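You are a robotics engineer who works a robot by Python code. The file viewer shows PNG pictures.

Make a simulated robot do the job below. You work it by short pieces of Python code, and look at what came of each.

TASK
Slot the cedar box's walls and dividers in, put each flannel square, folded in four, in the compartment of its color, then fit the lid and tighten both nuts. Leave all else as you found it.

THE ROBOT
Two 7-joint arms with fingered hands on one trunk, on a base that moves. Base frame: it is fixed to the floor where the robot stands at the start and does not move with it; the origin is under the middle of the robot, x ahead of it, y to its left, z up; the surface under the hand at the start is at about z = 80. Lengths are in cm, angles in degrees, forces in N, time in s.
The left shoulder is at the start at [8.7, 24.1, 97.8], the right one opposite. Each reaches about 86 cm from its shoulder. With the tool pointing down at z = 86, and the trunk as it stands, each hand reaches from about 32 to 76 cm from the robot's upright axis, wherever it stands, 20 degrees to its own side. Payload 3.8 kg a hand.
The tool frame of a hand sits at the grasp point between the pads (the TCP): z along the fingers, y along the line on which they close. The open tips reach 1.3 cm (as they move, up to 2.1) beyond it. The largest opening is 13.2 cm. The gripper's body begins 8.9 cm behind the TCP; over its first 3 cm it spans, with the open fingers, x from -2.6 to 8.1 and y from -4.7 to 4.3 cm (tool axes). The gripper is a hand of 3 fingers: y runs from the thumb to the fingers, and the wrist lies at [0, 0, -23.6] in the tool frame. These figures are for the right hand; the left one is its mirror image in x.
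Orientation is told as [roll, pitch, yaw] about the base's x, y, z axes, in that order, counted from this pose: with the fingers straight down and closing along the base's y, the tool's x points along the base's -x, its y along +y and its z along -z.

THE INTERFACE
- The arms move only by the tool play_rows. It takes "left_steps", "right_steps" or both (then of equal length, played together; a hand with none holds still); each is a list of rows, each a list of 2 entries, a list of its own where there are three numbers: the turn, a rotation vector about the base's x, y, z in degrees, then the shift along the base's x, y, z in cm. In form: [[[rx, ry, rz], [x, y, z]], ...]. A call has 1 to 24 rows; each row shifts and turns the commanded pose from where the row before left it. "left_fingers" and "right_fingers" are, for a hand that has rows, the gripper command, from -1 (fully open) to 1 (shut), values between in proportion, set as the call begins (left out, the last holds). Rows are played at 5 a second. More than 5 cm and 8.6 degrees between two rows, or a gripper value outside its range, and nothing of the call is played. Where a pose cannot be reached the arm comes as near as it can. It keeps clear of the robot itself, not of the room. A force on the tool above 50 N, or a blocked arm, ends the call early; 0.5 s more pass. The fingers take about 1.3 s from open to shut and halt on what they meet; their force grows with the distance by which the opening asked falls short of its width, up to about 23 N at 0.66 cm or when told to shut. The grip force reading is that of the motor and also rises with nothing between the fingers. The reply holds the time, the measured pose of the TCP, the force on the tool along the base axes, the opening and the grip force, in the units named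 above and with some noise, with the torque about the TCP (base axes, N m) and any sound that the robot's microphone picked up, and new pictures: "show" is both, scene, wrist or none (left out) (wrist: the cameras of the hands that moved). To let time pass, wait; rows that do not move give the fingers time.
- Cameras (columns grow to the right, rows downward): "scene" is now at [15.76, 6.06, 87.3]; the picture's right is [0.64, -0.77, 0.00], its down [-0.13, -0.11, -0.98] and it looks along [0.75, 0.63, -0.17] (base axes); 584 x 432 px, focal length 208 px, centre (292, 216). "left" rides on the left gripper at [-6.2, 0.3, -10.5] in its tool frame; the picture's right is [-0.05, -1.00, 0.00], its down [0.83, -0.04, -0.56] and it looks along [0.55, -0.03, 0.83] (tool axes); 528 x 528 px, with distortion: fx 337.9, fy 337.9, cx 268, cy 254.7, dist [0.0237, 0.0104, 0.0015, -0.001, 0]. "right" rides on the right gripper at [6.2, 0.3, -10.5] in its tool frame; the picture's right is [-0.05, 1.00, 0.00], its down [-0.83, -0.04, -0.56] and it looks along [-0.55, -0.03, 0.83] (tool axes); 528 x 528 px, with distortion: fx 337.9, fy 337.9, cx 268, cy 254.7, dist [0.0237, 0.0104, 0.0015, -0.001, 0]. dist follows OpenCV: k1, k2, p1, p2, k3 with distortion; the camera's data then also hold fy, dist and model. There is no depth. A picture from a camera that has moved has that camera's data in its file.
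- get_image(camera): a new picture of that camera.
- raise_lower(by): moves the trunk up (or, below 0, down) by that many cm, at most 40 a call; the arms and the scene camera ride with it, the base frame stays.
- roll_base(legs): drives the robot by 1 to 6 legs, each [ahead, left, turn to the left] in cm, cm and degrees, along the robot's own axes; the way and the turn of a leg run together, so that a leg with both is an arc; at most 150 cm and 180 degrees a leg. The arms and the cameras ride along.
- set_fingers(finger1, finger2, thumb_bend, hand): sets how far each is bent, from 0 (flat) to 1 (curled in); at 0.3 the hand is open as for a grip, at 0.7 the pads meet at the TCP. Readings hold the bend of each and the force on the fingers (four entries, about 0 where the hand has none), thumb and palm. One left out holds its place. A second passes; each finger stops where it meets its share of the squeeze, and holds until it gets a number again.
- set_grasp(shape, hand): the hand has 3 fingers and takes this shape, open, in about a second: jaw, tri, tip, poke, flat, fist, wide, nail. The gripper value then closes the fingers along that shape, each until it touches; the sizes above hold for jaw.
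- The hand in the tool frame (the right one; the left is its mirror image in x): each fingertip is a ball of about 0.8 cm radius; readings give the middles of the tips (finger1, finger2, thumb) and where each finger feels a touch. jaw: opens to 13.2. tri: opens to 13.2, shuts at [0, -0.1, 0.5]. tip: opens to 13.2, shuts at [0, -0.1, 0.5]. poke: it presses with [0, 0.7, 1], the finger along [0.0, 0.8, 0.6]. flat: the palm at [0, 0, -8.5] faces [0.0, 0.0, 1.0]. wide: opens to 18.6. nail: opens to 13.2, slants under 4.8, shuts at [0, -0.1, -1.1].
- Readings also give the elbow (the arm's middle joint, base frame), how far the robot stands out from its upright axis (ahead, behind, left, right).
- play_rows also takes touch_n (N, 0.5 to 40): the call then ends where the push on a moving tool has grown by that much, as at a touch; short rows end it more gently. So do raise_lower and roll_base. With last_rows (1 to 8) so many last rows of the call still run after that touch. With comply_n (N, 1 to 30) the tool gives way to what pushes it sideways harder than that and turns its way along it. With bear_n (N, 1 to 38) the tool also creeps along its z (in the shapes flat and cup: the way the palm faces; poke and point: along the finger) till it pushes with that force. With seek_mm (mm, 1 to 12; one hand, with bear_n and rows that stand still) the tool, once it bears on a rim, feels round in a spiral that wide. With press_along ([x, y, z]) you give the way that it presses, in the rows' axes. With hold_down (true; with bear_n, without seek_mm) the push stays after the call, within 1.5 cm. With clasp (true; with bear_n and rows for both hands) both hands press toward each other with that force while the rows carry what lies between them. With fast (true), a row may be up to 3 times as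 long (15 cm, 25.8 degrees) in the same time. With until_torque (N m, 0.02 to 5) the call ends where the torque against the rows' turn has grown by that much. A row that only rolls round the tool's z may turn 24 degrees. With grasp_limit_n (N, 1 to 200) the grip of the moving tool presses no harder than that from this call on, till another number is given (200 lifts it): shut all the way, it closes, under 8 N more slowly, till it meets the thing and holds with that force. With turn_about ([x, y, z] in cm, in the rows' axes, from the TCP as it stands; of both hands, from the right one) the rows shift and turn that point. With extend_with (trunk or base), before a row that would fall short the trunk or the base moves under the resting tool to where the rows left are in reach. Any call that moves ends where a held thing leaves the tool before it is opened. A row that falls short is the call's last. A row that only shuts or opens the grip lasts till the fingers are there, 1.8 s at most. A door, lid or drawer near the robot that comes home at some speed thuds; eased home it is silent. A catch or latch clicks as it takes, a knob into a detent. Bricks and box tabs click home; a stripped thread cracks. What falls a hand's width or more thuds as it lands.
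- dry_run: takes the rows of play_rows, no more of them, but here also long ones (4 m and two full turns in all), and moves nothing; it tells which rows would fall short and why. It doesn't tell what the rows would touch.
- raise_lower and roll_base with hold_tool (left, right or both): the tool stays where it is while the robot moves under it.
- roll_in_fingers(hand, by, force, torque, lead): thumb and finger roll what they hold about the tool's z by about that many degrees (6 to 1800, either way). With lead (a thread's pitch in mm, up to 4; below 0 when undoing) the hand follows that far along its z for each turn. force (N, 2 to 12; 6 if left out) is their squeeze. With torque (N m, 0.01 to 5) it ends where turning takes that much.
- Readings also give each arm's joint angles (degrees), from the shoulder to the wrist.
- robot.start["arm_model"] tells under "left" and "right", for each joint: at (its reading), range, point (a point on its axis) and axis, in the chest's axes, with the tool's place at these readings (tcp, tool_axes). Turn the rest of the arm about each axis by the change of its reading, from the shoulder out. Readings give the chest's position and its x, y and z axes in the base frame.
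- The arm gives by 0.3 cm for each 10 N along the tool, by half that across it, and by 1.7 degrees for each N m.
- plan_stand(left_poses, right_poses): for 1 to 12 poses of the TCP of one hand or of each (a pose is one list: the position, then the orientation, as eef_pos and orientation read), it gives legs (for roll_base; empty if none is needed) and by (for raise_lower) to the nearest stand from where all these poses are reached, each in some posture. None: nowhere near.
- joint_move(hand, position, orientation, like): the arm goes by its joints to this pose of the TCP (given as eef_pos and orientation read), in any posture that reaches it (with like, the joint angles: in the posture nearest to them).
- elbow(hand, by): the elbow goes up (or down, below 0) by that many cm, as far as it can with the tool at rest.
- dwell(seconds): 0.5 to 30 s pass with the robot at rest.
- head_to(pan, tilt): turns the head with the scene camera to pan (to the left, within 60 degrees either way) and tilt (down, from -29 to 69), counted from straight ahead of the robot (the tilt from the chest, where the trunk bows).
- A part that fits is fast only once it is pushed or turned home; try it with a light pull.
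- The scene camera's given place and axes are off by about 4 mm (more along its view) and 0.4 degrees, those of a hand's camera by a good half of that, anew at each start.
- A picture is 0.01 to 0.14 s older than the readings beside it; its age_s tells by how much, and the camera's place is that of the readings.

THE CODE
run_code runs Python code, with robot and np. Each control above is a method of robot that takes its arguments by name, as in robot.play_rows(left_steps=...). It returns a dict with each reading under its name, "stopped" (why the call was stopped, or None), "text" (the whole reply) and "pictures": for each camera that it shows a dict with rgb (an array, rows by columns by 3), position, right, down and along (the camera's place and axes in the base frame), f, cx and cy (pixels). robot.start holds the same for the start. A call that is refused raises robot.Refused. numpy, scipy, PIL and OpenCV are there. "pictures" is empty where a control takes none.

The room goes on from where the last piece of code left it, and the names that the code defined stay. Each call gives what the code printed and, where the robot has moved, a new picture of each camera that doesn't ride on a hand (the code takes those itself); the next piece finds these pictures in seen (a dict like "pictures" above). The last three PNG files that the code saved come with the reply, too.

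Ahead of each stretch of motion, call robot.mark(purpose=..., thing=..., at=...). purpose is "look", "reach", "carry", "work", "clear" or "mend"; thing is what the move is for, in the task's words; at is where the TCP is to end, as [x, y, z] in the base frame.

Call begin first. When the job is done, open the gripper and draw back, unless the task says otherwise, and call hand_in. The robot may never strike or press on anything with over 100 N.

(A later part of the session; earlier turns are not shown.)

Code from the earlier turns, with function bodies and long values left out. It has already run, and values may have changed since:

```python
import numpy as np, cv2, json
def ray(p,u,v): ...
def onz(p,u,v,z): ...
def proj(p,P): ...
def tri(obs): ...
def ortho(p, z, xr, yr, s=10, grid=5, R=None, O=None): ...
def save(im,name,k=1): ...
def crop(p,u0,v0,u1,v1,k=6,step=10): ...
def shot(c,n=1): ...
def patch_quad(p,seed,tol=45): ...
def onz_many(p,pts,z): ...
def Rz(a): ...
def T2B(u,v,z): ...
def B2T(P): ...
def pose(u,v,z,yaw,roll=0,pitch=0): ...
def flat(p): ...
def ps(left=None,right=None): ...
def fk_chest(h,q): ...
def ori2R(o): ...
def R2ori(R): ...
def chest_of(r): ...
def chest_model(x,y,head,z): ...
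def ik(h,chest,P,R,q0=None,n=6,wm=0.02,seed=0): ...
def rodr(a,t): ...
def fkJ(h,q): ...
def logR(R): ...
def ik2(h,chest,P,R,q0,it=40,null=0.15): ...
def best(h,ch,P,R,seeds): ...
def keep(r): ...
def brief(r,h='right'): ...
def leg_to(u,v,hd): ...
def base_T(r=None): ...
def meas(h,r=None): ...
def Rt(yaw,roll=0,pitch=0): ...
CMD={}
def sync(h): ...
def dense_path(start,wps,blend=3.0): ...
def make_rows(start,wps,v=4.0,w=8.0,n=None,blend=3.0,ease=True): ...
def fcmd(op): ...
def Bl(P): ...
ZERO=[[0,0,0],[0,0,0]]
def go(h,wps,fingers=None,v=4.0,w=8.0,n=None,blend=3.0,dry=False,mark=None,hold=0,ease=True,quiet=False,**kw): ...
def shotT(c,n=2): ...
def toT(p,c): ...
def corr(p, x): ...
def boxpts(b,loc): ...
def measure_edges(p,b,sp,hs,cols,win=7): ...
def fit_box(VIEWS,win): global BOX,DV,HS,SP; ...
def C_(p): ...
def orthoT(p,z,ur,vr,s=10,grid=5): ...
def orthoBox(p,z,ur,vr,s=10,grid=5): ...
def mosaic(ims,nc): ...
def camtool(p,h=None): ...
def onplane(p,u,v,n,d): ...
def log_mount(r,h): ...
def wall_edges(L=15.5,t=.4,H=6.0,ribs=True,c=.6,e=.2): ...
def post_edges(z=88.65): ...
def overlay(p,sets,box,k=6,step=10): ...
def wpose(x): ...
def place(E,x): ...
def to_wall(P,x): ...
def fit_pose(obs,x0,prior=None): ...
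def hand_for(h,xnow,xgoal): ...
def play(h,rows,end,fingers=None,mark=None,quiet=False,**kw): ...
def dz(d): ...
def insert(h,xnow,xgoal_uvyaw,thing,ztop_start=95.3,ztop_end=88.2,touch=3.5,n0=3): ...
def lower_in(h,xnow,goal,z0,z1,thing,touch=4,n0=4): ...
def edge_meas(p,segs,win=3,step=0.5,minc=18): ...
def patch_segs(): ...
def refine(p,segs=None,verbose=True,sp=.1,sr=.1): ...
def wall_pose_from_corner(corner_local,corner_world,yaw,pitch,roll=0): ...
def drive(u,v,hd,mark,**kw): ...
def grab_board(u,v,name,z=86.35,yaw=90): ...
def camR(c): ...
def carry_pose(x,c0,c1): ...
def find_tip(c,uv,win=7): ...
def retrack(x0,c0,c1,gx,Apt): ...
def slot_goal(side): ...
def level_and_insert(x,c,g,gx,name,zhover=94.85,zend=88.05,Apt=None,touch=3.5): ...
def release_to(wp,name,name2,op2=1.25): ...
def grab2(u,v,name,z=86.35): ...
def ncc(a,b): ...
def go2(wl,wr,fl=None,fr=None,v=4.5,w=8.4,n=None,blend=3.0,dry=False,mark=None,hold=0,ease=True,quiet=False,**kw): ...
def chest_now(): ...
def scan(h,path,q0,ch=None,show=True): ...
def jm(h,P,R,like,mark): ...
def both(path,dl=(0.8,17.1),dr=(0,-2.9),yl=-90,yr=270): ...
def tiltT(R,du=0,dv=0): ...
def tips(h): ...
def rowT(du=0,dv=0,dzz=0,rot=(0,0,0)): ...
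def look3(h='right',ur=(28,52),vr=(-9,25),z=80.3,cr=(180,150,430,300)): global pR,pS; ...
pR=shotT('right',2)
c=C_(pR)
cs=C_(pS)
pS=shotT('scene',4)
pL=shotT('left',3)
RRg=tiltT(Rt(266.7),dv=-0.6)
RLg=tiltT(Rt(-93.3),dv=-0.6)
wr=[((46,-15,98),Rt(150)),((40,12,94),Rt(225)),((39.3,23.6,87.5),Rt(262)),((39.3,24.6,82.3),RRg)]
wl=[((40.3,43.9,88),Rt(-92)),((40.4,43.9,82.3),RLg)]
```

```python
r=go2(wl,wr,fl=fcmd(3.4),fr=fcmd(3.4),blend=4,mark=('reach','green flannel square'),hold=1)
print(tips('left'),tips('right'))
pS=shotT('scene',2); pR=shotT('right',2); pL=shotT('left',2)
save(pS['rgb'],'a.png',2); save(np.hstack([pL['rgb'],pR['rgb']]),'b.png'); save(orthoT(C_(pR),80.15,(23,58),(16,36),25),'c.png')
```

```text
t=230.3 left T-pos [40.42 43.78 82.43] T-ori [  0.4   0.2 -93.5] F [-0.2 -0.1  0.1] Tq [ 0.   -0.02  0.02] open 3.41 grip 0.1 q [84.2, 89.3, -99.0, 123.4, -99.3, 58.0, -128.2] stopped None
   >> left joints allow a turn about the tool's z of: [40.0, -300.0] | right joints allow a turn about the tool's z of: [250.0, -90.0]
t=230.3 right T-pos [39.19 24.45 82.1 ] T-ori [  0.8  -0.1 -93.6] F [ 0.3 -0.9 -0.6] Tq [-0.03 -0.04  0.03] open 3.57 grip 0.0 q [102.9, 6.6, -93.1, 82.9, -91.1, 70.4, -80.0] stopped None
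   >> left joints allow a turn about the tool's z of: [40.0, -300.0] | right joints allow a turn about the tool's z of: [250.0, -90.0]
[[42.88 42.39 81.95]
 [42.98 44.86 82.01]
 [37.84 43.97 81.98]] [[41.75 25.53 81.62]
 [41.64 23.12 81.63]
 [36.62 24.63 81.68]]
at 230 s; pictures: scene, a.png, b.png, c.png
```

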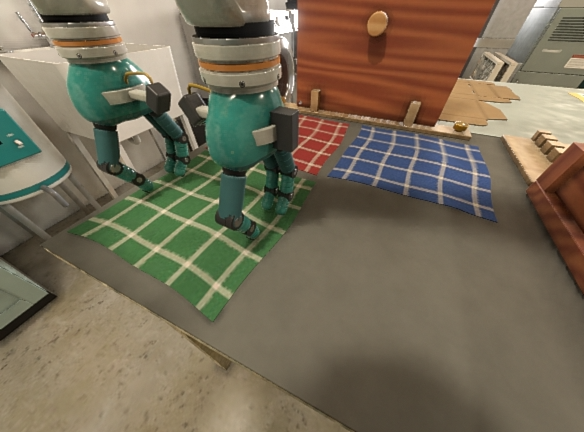

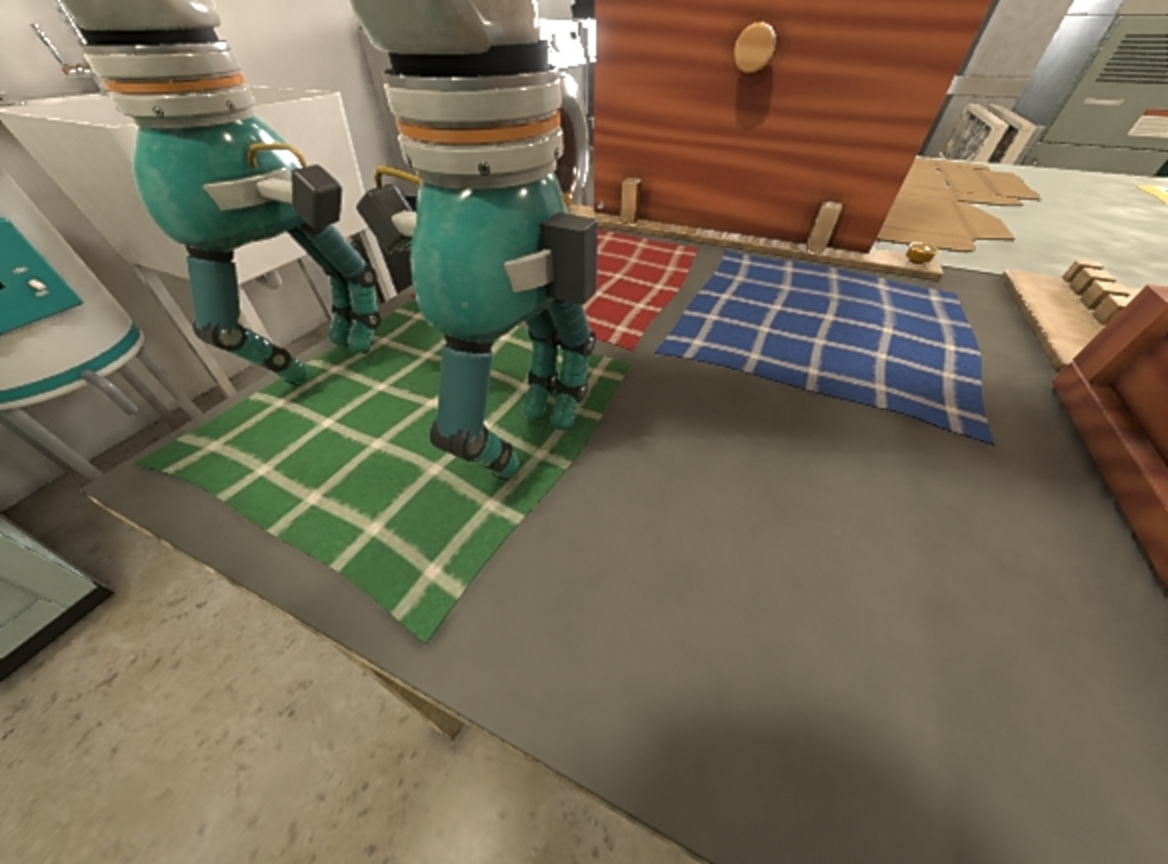

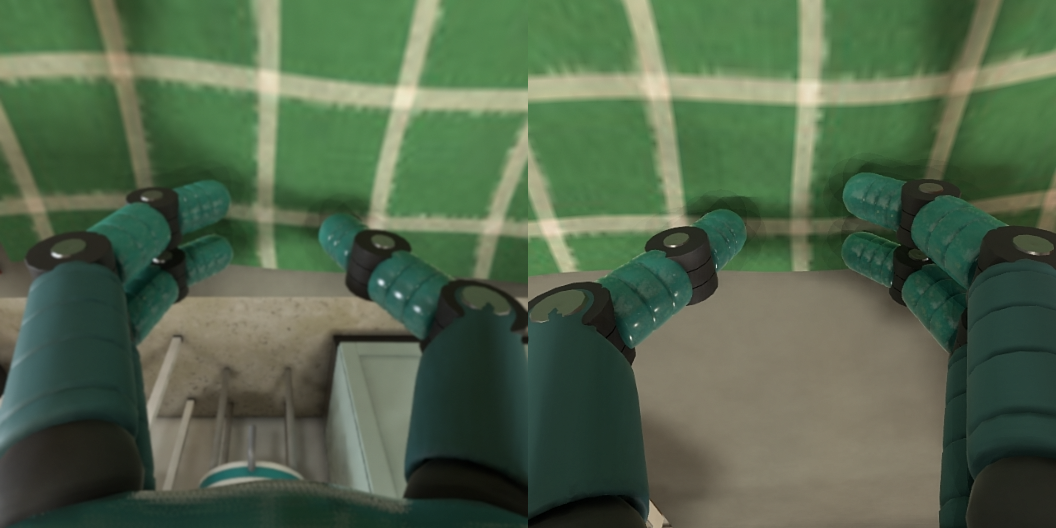

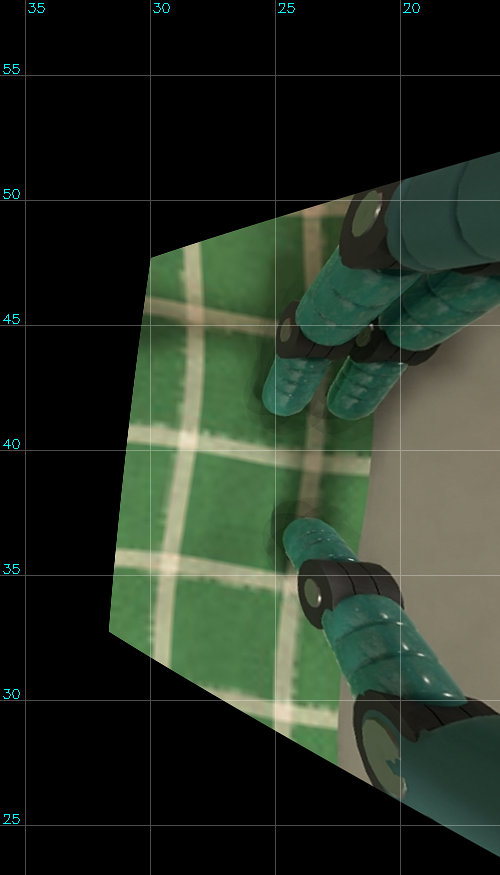

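```python
def pinch2(thing,press=4.5,dl=-0.6,dr=-0.4):
    robot.mark(purpose='reach',thing=thing,at=Bl(CMD['right'][0]+np.array([0,0,dr-0.2])))
    r=keep(robot.play_rows(left_steps=[rowT(0,0,dl/2)]*2+[ZERO]*4,right_steps=[rowT(0,0,dr/2)]*2+[ZERO]*4,bear_n=press))
    brief(r,'left');brief(r,'right')
    if r['stopped']: return r
    r=keep(robot.play_rows(left_steps=[ZERO]*8,right_steps=[ZERO]*8,left_fingers=1,right_fingers=1,bear_n=press))
    brief(r,'left');brief(r,'right'); sync('left'); sync('right'); return r
r=pinch2('green flannel square',dl=-0.7,dr=-0.4)
print(r['left_fingertips'],r['right_fingertips'])
pS=shotT('scene',2); pR=shotT('right',2); pL=shotT('left',2)
save(crop(pS,50,110,350,340,4),'a.png'); save(np.hstack([pL['rgb'],pR['rgb']]),'b.png')
```

```text
t=232.0 left T-pos [40.36 43.76 81.54] T-ori [  0.4   0.3 -93.5] F [-0.5  0.2  1.8] Tq [0.05 0.06 0.01] open 3.43 grip 0.1 q [83.1, 88.5, -99.2, 122.7, -100.3, 57.1, -127.9] stopped None
   >> left joints allow a turn about the tool's z of: [40.0, -300.0] | right joints allow a turn about the tool's z of: [250.0, -90.0]
t=232.0 right T-pos [39.31 24.47 81.41] T-ori [  0.8  -0.1 -93.6] F [-0.5 -0.6  3.8] Tq [-0.05  0.04  0.03] open 2.74 grip 1.3 q [102.3, 6.2, -93.6, 82.4, -91.7, 69.9, -80.0] stopped None
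   >> left joints allow a turn about the tool's z of: [40.0, -300.0] | right joints allow a turn about the tool's z of: [250.0, -90.0]
t=234.7 left T-pos [40.33 43.62 81.31] T-ori [  0.5   0.1 -93.4] F [-0.6 -0.8  2.1] Tq [-0.03  0.03 -0.04] open 0.27 grip 22.9 q [82.7, 88.4, -99.1, 122.8, -100.8, 56.8, -127.5] stopped None
   >> left joints allow a turn about the tool's z of: [40.0, -300.0] | right joints allow a turn about the tool's z of: [250.0, -90.0]
t=234.7 right T-pos [39.42 24.47 81.45] T-ori [  1.1   0.  -93.5] F [1.7 0.4 5.2] Tq [ 0.02 -0.03  0.  ] open 0.33 grip 23.0 q [102.4, 6.3, -93.5, 82.4, -91.7, 69.9, -79.9] stopped None
   >> left joints allow a turn about the tool's z of: [40.0, -300.0] | right joints allow a turn about the tool's z of: [250.0, -90.0]
[[-1.17, -0.32, 0.33], [1.17, -0.28, 0.25], [-0.03, -1.29, 0.18]] [[1.22, 0.22, 0.22], [-1.15, 0.48, 0.3], [-0.1, 0.04, -0.17]]
at 235 s; pictures: scene, a.png, b.png
```

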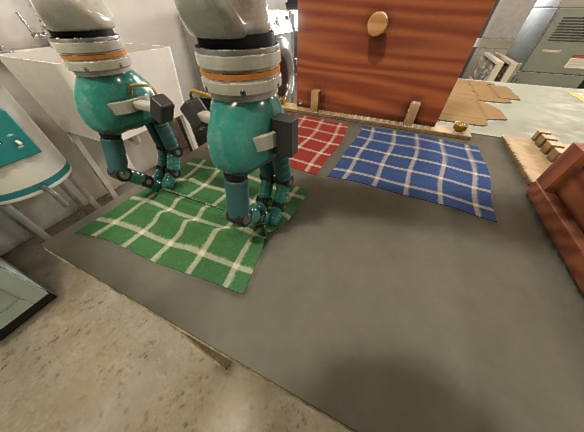

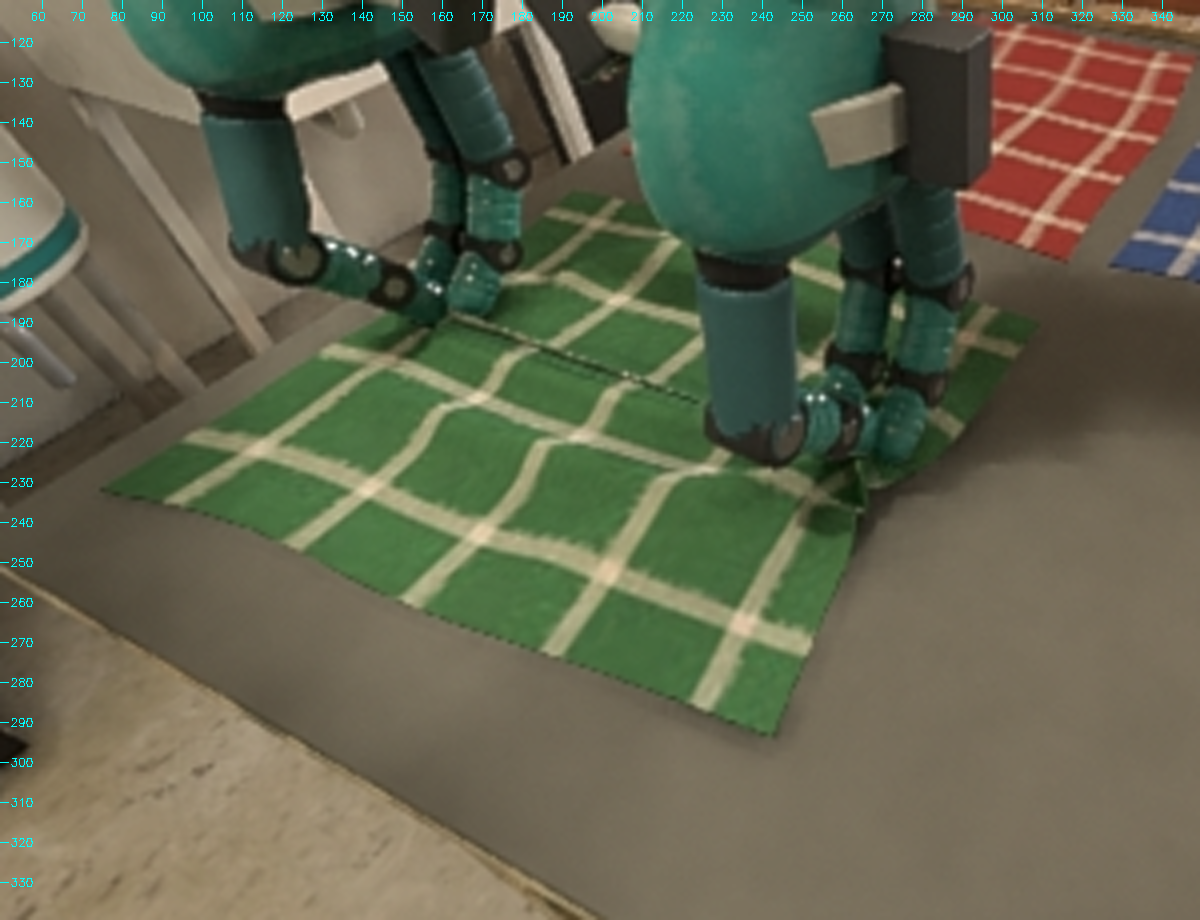

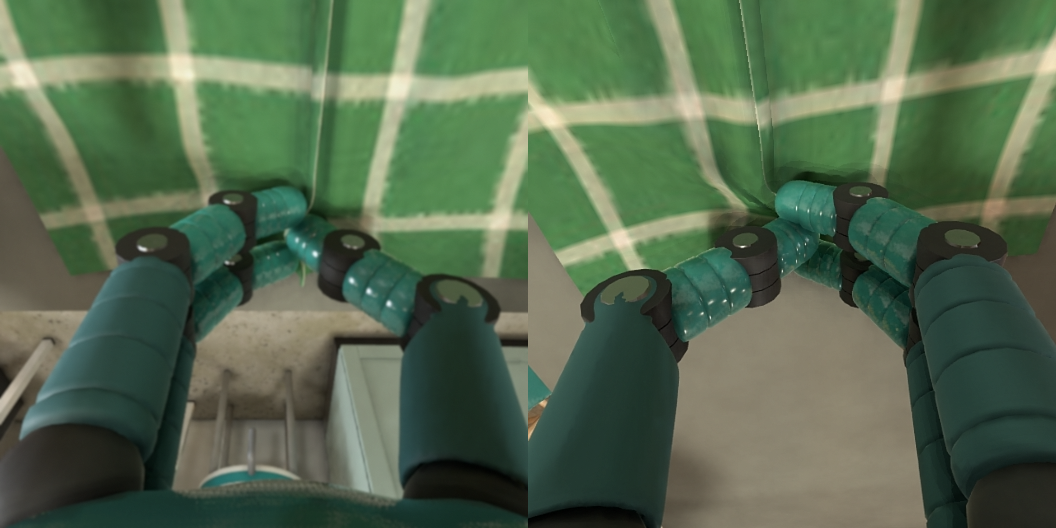

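```python
pl,pr=CMD['left'][0].copy(),CMD['right'][0].copy()
r=go2([((40.3,43.6,85.5),Rt(-93.3))],[((39.4,24.5,85.5),Rt(266.7))],v=1.2,mark=('work','green flannel square'))
print(r['left_fingertips'],r['right_fingertips'])
pS=shotT('scene',2); pR=shotT('right',2); pL=shotT('left',2)
save(crop(pS,50,80,350,310,4),'a.png'); save(np.hstack([pL['rgb'],pR['rgb']]),'b.png')
```

```text
t=236.2 left T-pos [40.18 43.77 85.4 ] T-ori [  0.3  -0.2 -93.5] F [ 0.4 -1.6 -0.2] Tq [-0.01 -0.02  0.  ] open 0.25 grip 22.8 q [86.2, 92.6, -96.3, 125.5, -95.2, 61.4, -130.3] stopped None
   >> left joints allow a turn about the tool's z of: [40.0, -300.0] | right joints allow a turn about the tool's z of: [250.0, -90.0]
t=236.2 right T-pos [39.24 24.58 85.33] T-ori [ -0.2   0.1 -93.3] F [-0.1  1.9  0.1] Tq [ 0.06  0.05 -0.02] open 0.0 grip 23.2 q [105.3, 8.4, -90.0, 84.5, -88.0, 73.0, -81.0] stopped None
   >> left joints allow a turn about the tool's z of: [40.0, -300.0] | right joints allow a turn about the tool's z of: [250.0, -90.0]
[[-1.17, -0.32, 0.33], [1.17, -0.33, 0.31], [-0.03, -1.29, 0.18]] [[1.15, 0.14, 0.25], [-1.18, -0.12, 0.13], [0.02, 0.0, 0.03]]
at 236 s; pictures: scene, a.png, b.png
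```

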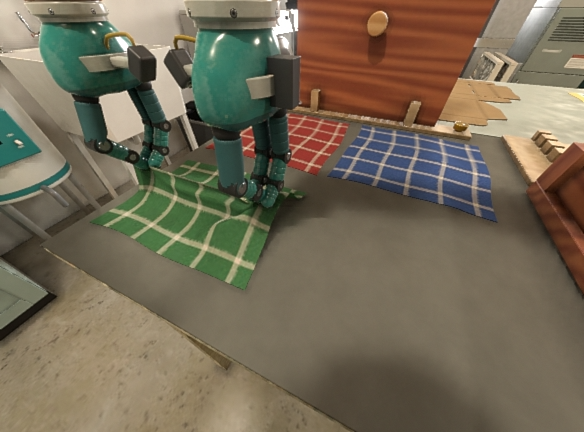

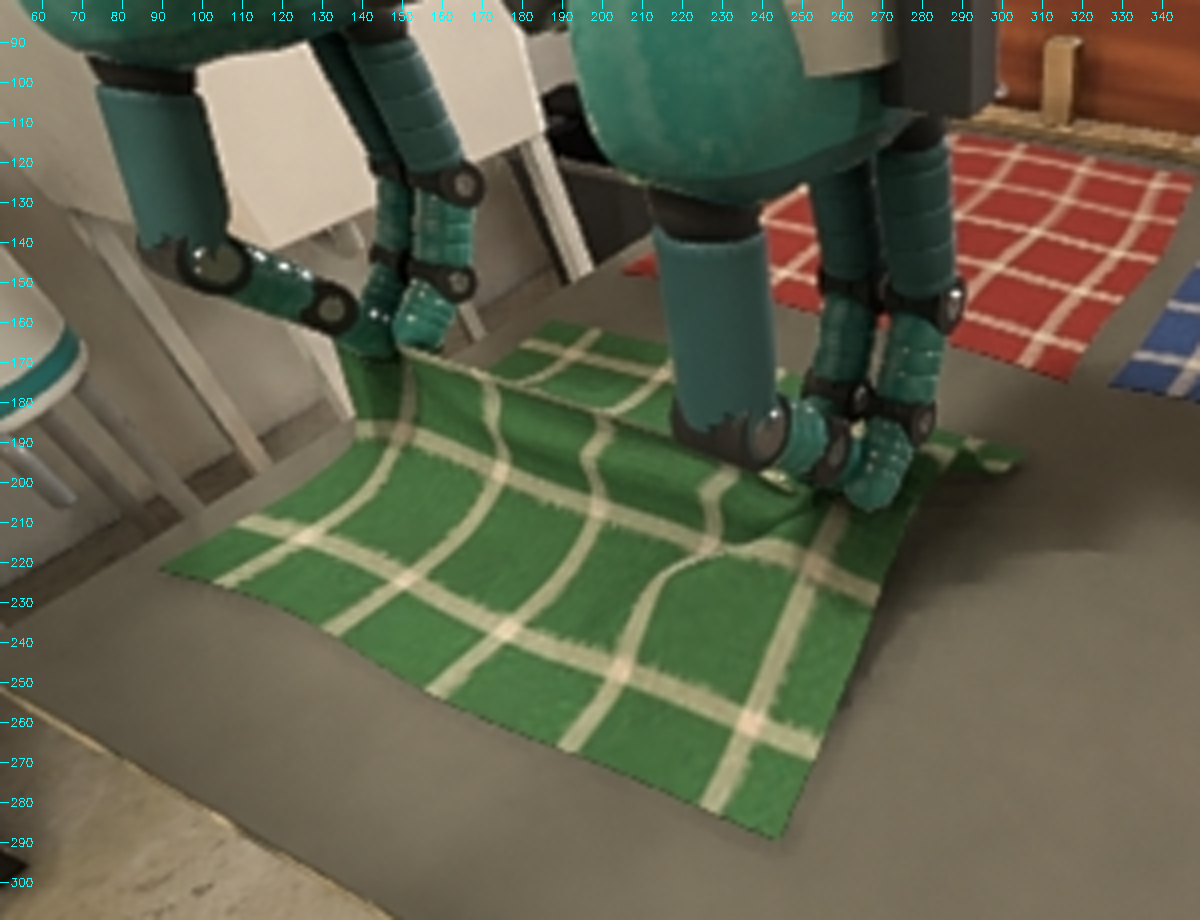

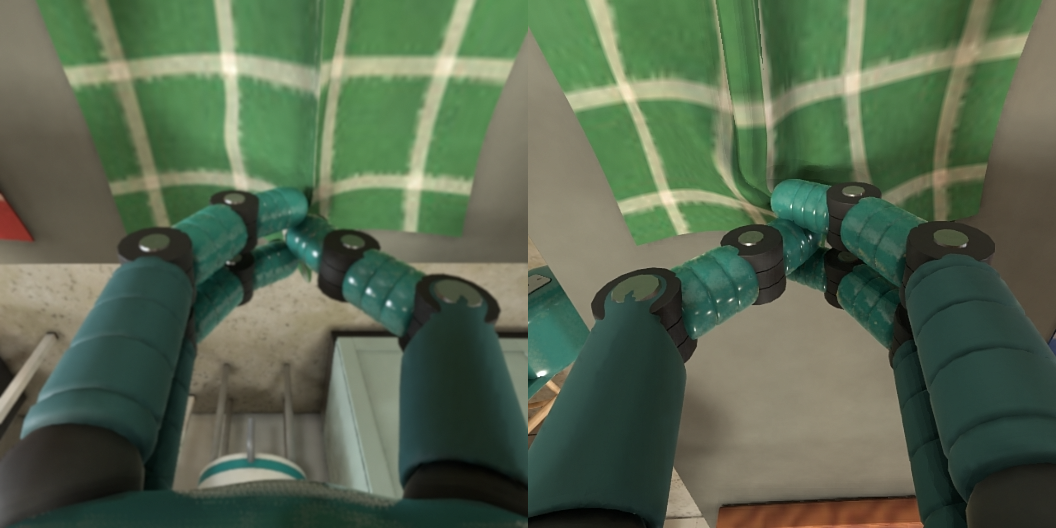

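```python
wl=[((40.3,43.6,91),Rt(-93.3)),((43,38,95.0),Rt(-92.5)),((50,20.0,95.0),Rt(-90))]
wr=[((39.4,24.6,91),Rt(266.7)),((42.3,19,95.0),Rt(267.5)),((50,1.0,95.0),Rt(270))]
ok=go2(wl,wr,v=2.8,dry=True)
if ok:
    r=go2(wl,wr,v=2.8,mark=('work','green flannel square'),hold=1)
    r=keep(robot.head_to(pan=0,tilt=45))
    pS=shotT('scene',2); pR=shotT('right',2); pL=shotT('left',2)
    save(pS['rgb'],'a.png',2); save(np.hstack([pL['rgb'],pR['rgb']]),'b.png')
```

```text
13 rows: every row is in reach
t=237.3 left T-pos [40.42 43.61 88.38] T-ori [  0.2   0.  -93.4] F [ 0.5 -0.3  0.4] Tq [ 0.02  0.01 -0.02] open 0.25 grip 22.5 q [86.8, 92.9, -93.9, 125.6, -91.9, 64.9, -131.2] stopped stopped in row 3 (right hand): the held thing left the tool; the commanded pose is now the measured one
   >> left joints allow a turn about the tool's z of: [40.0, -300.0] | right joints allow a turn about the tool's z of: [320.0, -90.0] | stopped in row 3 (right hand): the held thing left the tool; the commanded pose is now the measured one
t=237.3 right T-pos [39.35 24.54 88.27] T-ori [ -0.1   0.  -93.3] F [-0.6 -0.2 -0.3] Tq [-0.02  0.03  0.02] open 0.0 grip 23.0 q [105.9, 9.1, -88.3, 84.4, -85.8, 74.6, -82.1] stopped stopped in row 3 (right hand): the held thing left the tool; the commanded pose is now the measured one
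   >> left joints allow a turn about the tool's z of: [40.0, -300.0] | right joints allow a turn about the tool's z of: [320.0, -90.0] | stopped in row 3 (right hand): the held thing left the tool; the commanded pose is now the measured one
at 239 s; pictures: scene, a.png, b.png
```

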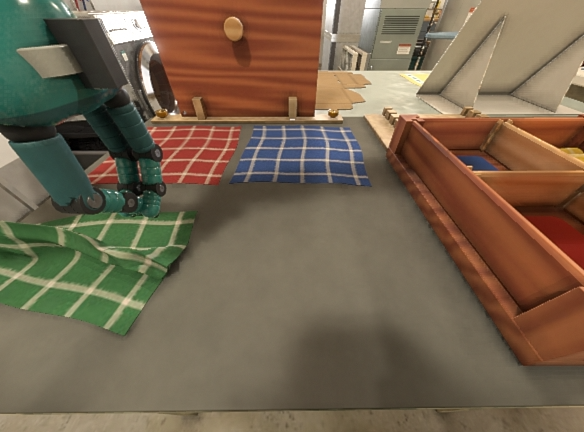

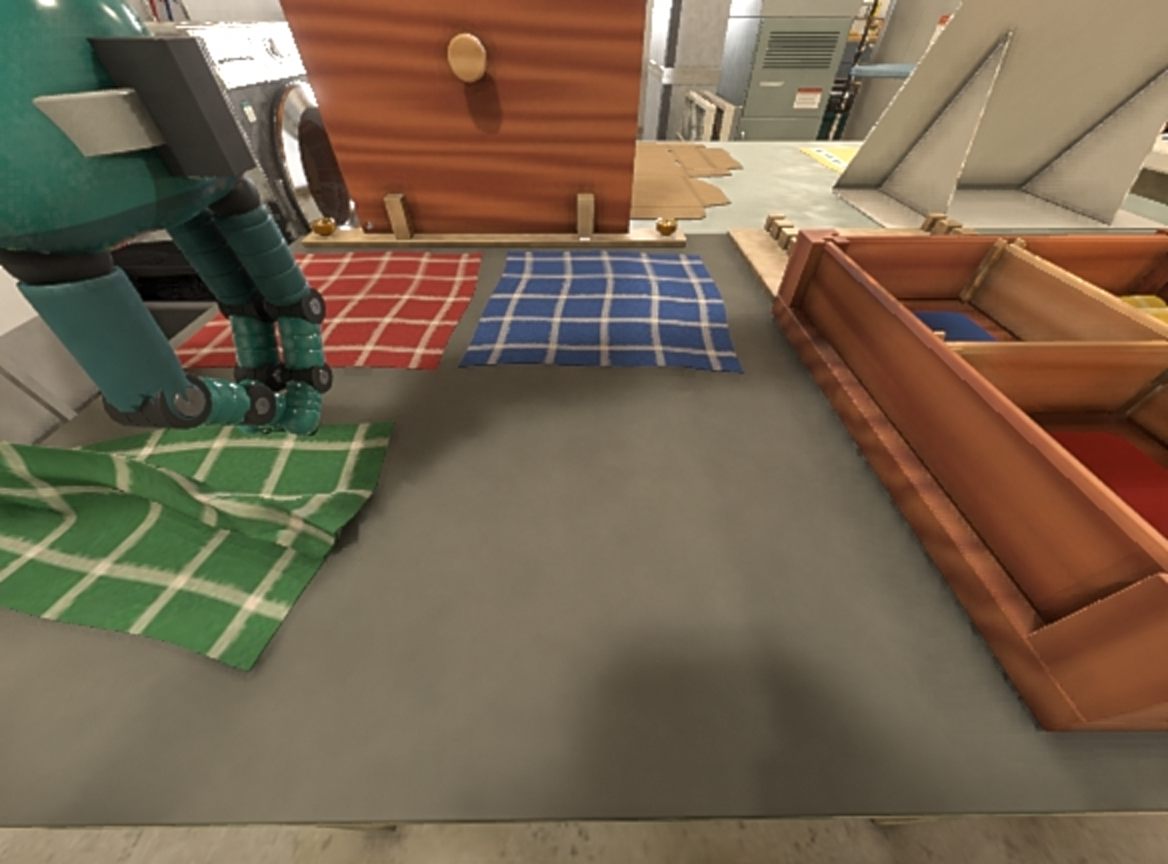

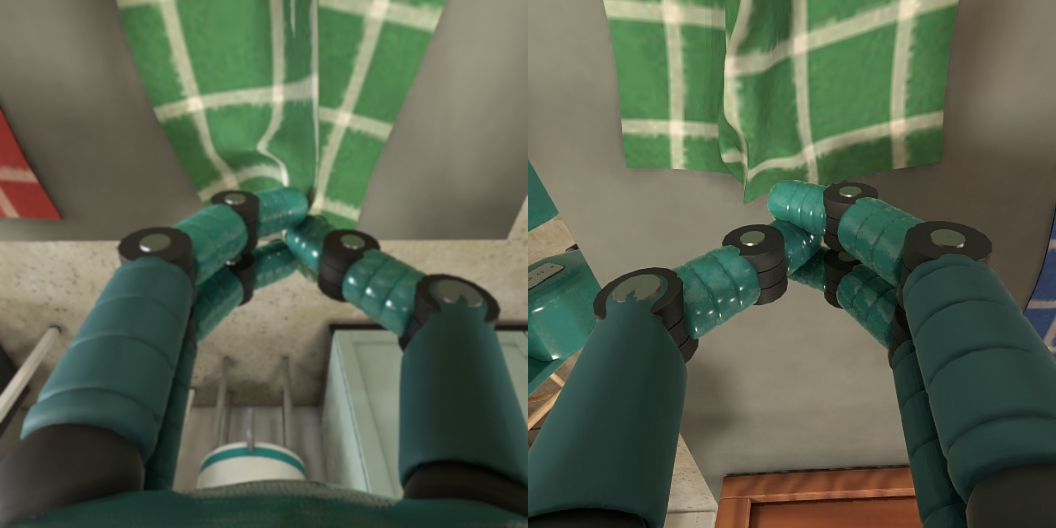

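```python
robot.mark(purpose='look',thing='green flannel square',at=Bl(CMD['right'][0]))
r=keep(robot.head_to(pan=25,tilt=45))
pS=shotT('scene',3); pR=shotT('right',2)
save(crop(pS,50,80,350,310,4),'a.png'); save(pR['rgb'],'b.png',2); save(orthoT(C_(pS),80.3,(23,58),(16,52),25),'c.png')
```

```text
at 240 s; pictures: scene, a.png, b.png, c.png
```

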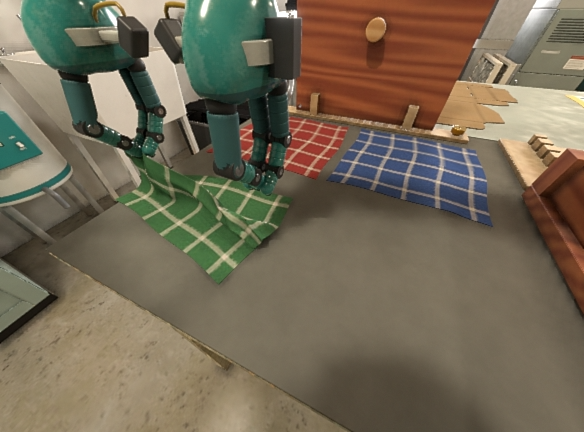

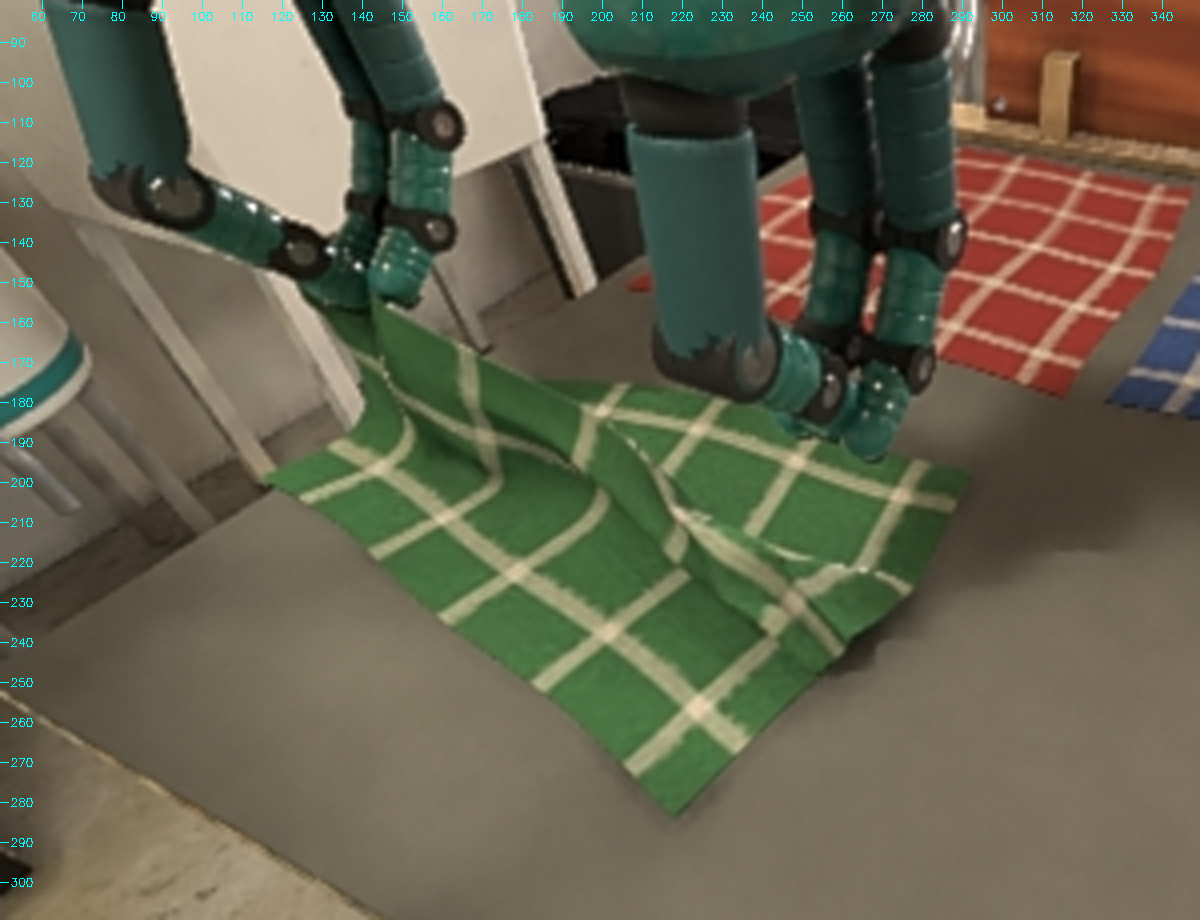

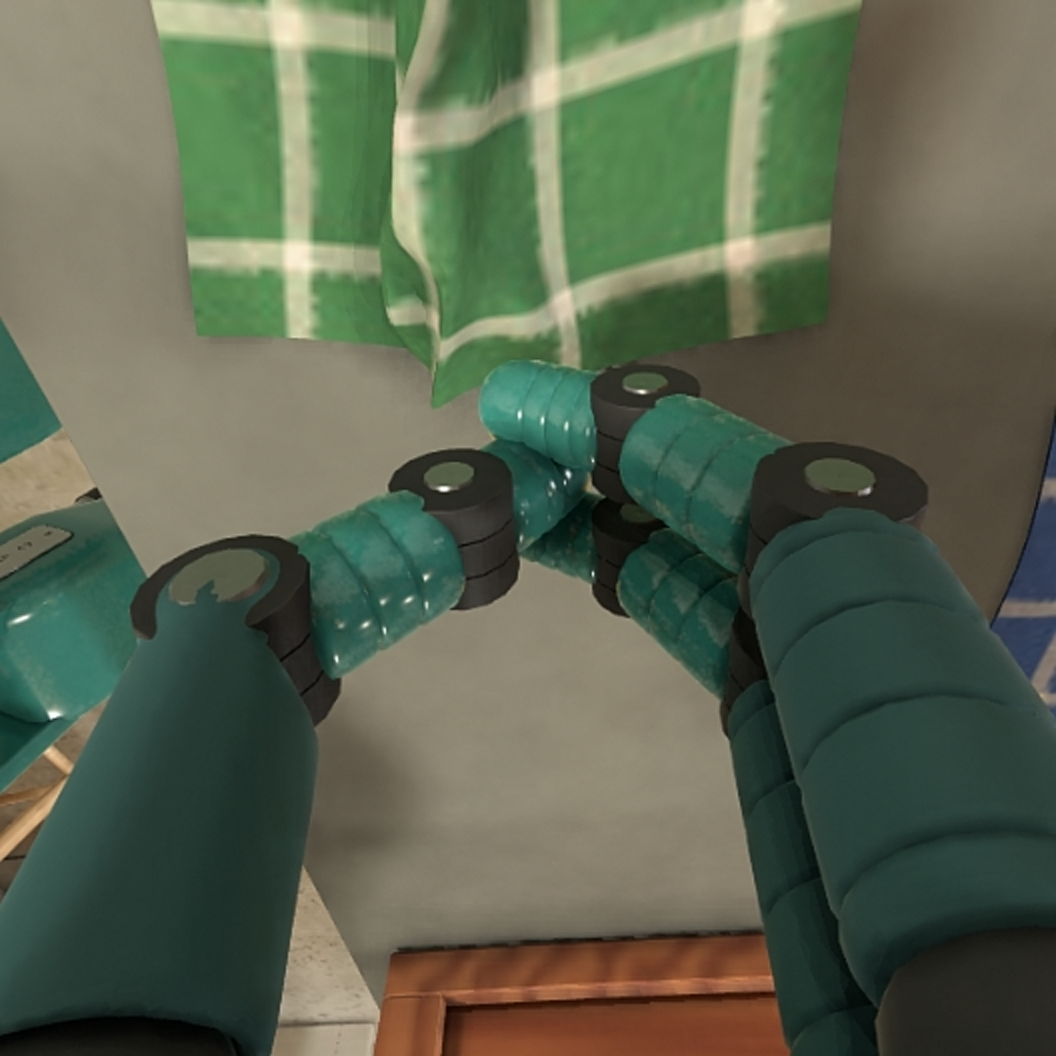

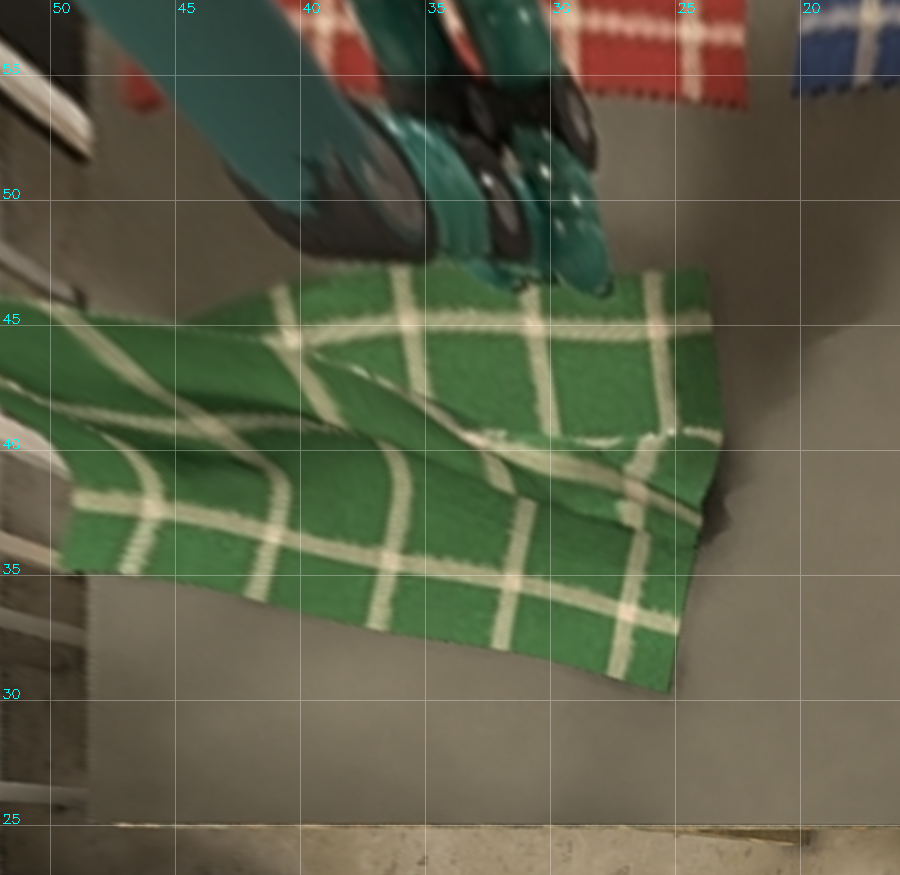

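```python
c=C_(pR); cs=C_(pS)
for a,b in [((445,345),(248.5,229)),((403,133),(220,208)),((437,405),(260,243)),((563,303),(265,222)),((297,258),(224,256)),((740,250),(275,203)),((392,316),(241,233))]:
    P,e=tri([(c,a[0]/2,a[1]/2),(cs,*b)]); print(a,np.round(P,2),e)
save(crop(pS,200,190,300,290,10),'a.png'); save(crop(pR,150,60,330,220,6),'b.png')
```

```text
(445, 345) [37.1  25.03 82.71] [array([-3.5, -2.6]), array([ 1.6, -0.6])]
(403, 133) [37.48 29.48 84.15] [array([-0.1, -0.1]), array([ 0., -0.])]
(437, 405) [36.4  23.09 81.77] [array([-3.4, -2.4]), array([ 1.7, -0.7])]
(563, 303) [40.25 24.96 80.81] [array([1.2, 1. ]), array([-0.5,  0.2])]
(297, 258) [33.49 26.81 80.52] [array([-0.8, -0.5]), array([ 0.4, -0.1])]
(740, 250) [44.84 25.72 80.4 ] [array([0.4, 0.3]), array([-0.1,  0.1])]
(392, 316) [36.1 25.7 82.6] [array([-0.3, -0.2]), array([ 0.1, -0. ])]
at 240 s; pictures: a.png, b.png
```

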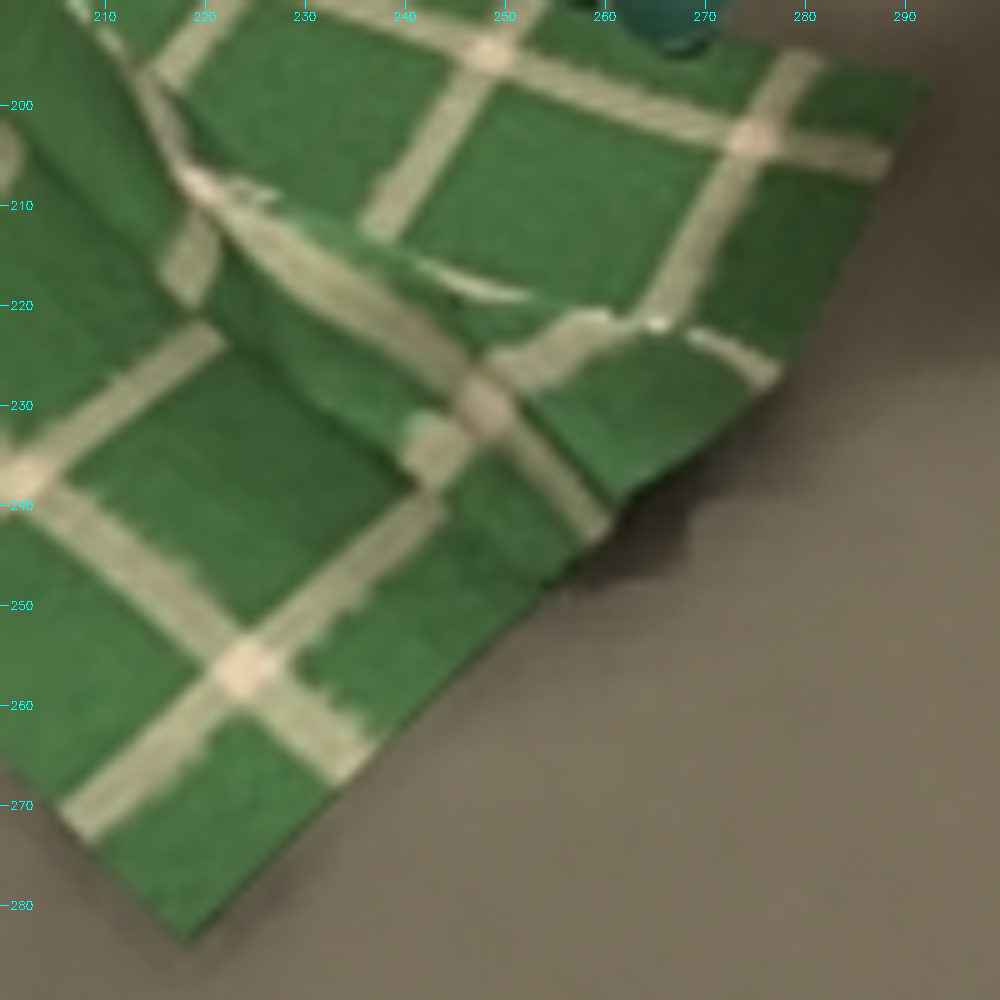

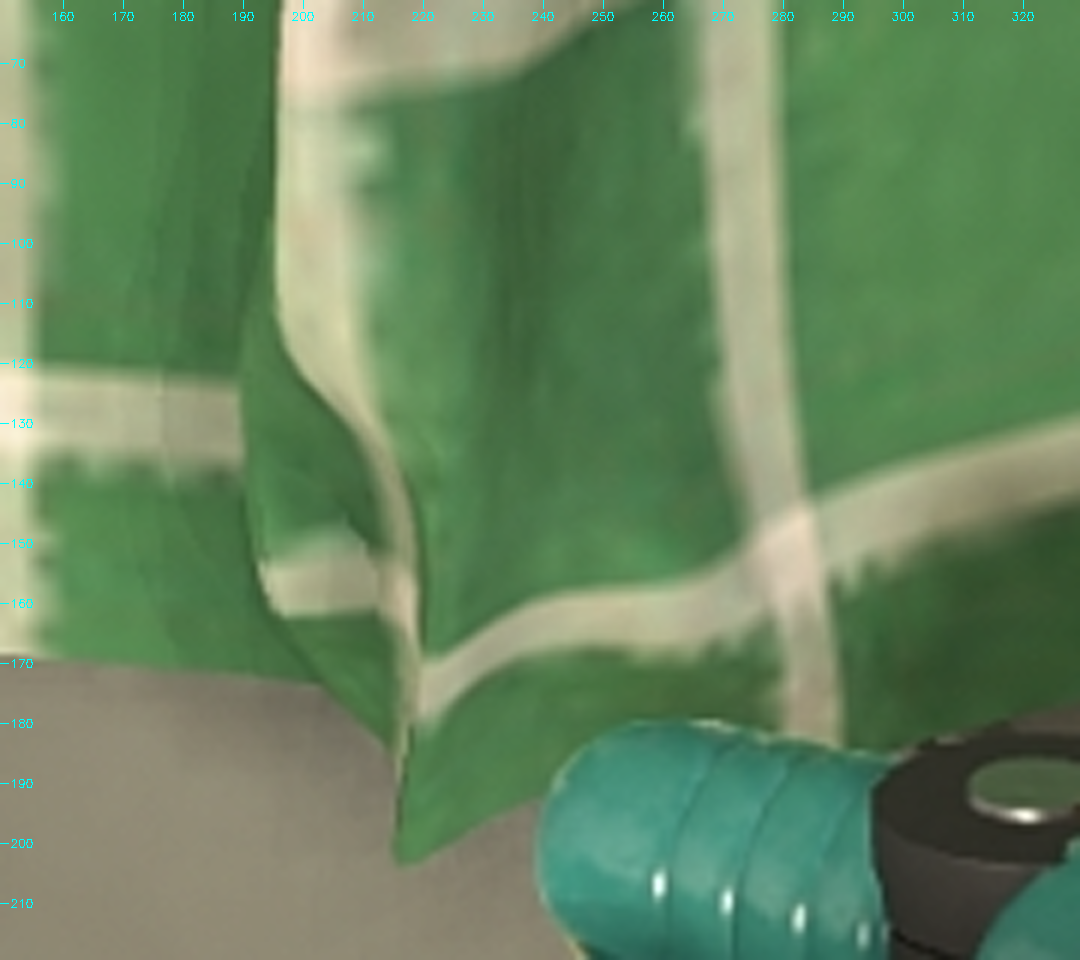

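```python
r=go('right',[((38.9,25.2,86.5),Rt(264)),((38.9,25.3,82.3),Rt(264))],v=1.0,fingers=fcmd(7.0),mark=('mend','green flannel square'),hold=1)
pR=shotT('right',2); save(pR['rgb'],'a.png',1.5)
```

```text
t=241.9 right T-pos [38.65 25.32 82.26] T-ori [ -0.2   0.  -95.6] F [ 0.6 -0.5 -0.3] Tq [ 0.02 -0.02  0.04] open 7.02 grip 0.0 q [100.9, 4.6, -92.9, 80.1, -90.1, 70.3, -79.5] stopped None
   >> right joints allow a turn about the tool's z of: [250.0, -90.0]
at 242 s; pictures: scene, a.png
```

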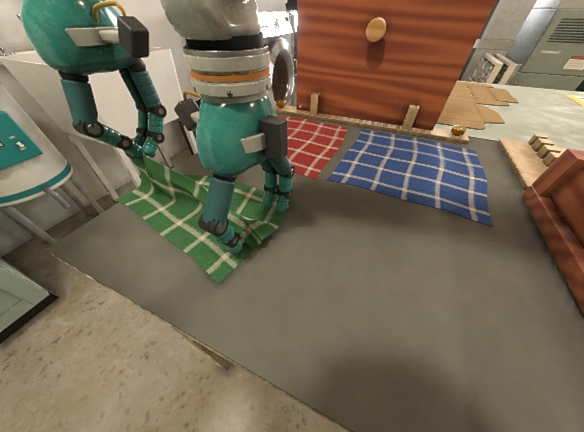

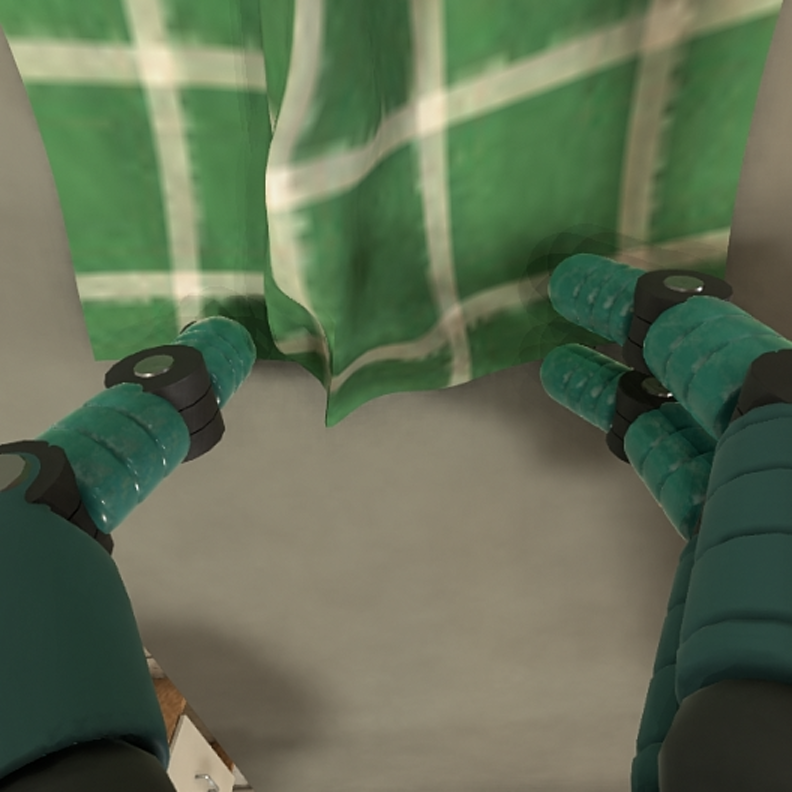

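```python
r=go('right',[((38.95,26.2,82.2),Rt(264))],v=0.5,fingers=1,hold=6,mark=('mend','green flannel square'))
print(r['right_fingertips'])
pS=shotT('scene',3); pR=shotT('right',2); save(pR['rgb'],'b.png',1.5); save(crop(pS,50,80,350,310,4),'a.png')
```

```text
t=244.0 right T-pos [38.75 26.03 82.14] T-ori [ -0.2   0.  -95.6] F [ 0.3 -0.1 -0.1] Tq [-0.01  0.    0.03] open 0.77 grip 0.0 q [100.8, 2.9, -92.7, 77.5, -89.8, 70.5, -80.4] stopped None
   >> right joints allow a turn about the tool's z of: [250.0, -90.0]
[[1.27, 1.32, 0.56], [-1.16, 1.33, 0.62], [-0.02, -1.35, 0.38]]
at 244 s; pictures: scene, b.png, a.png
```

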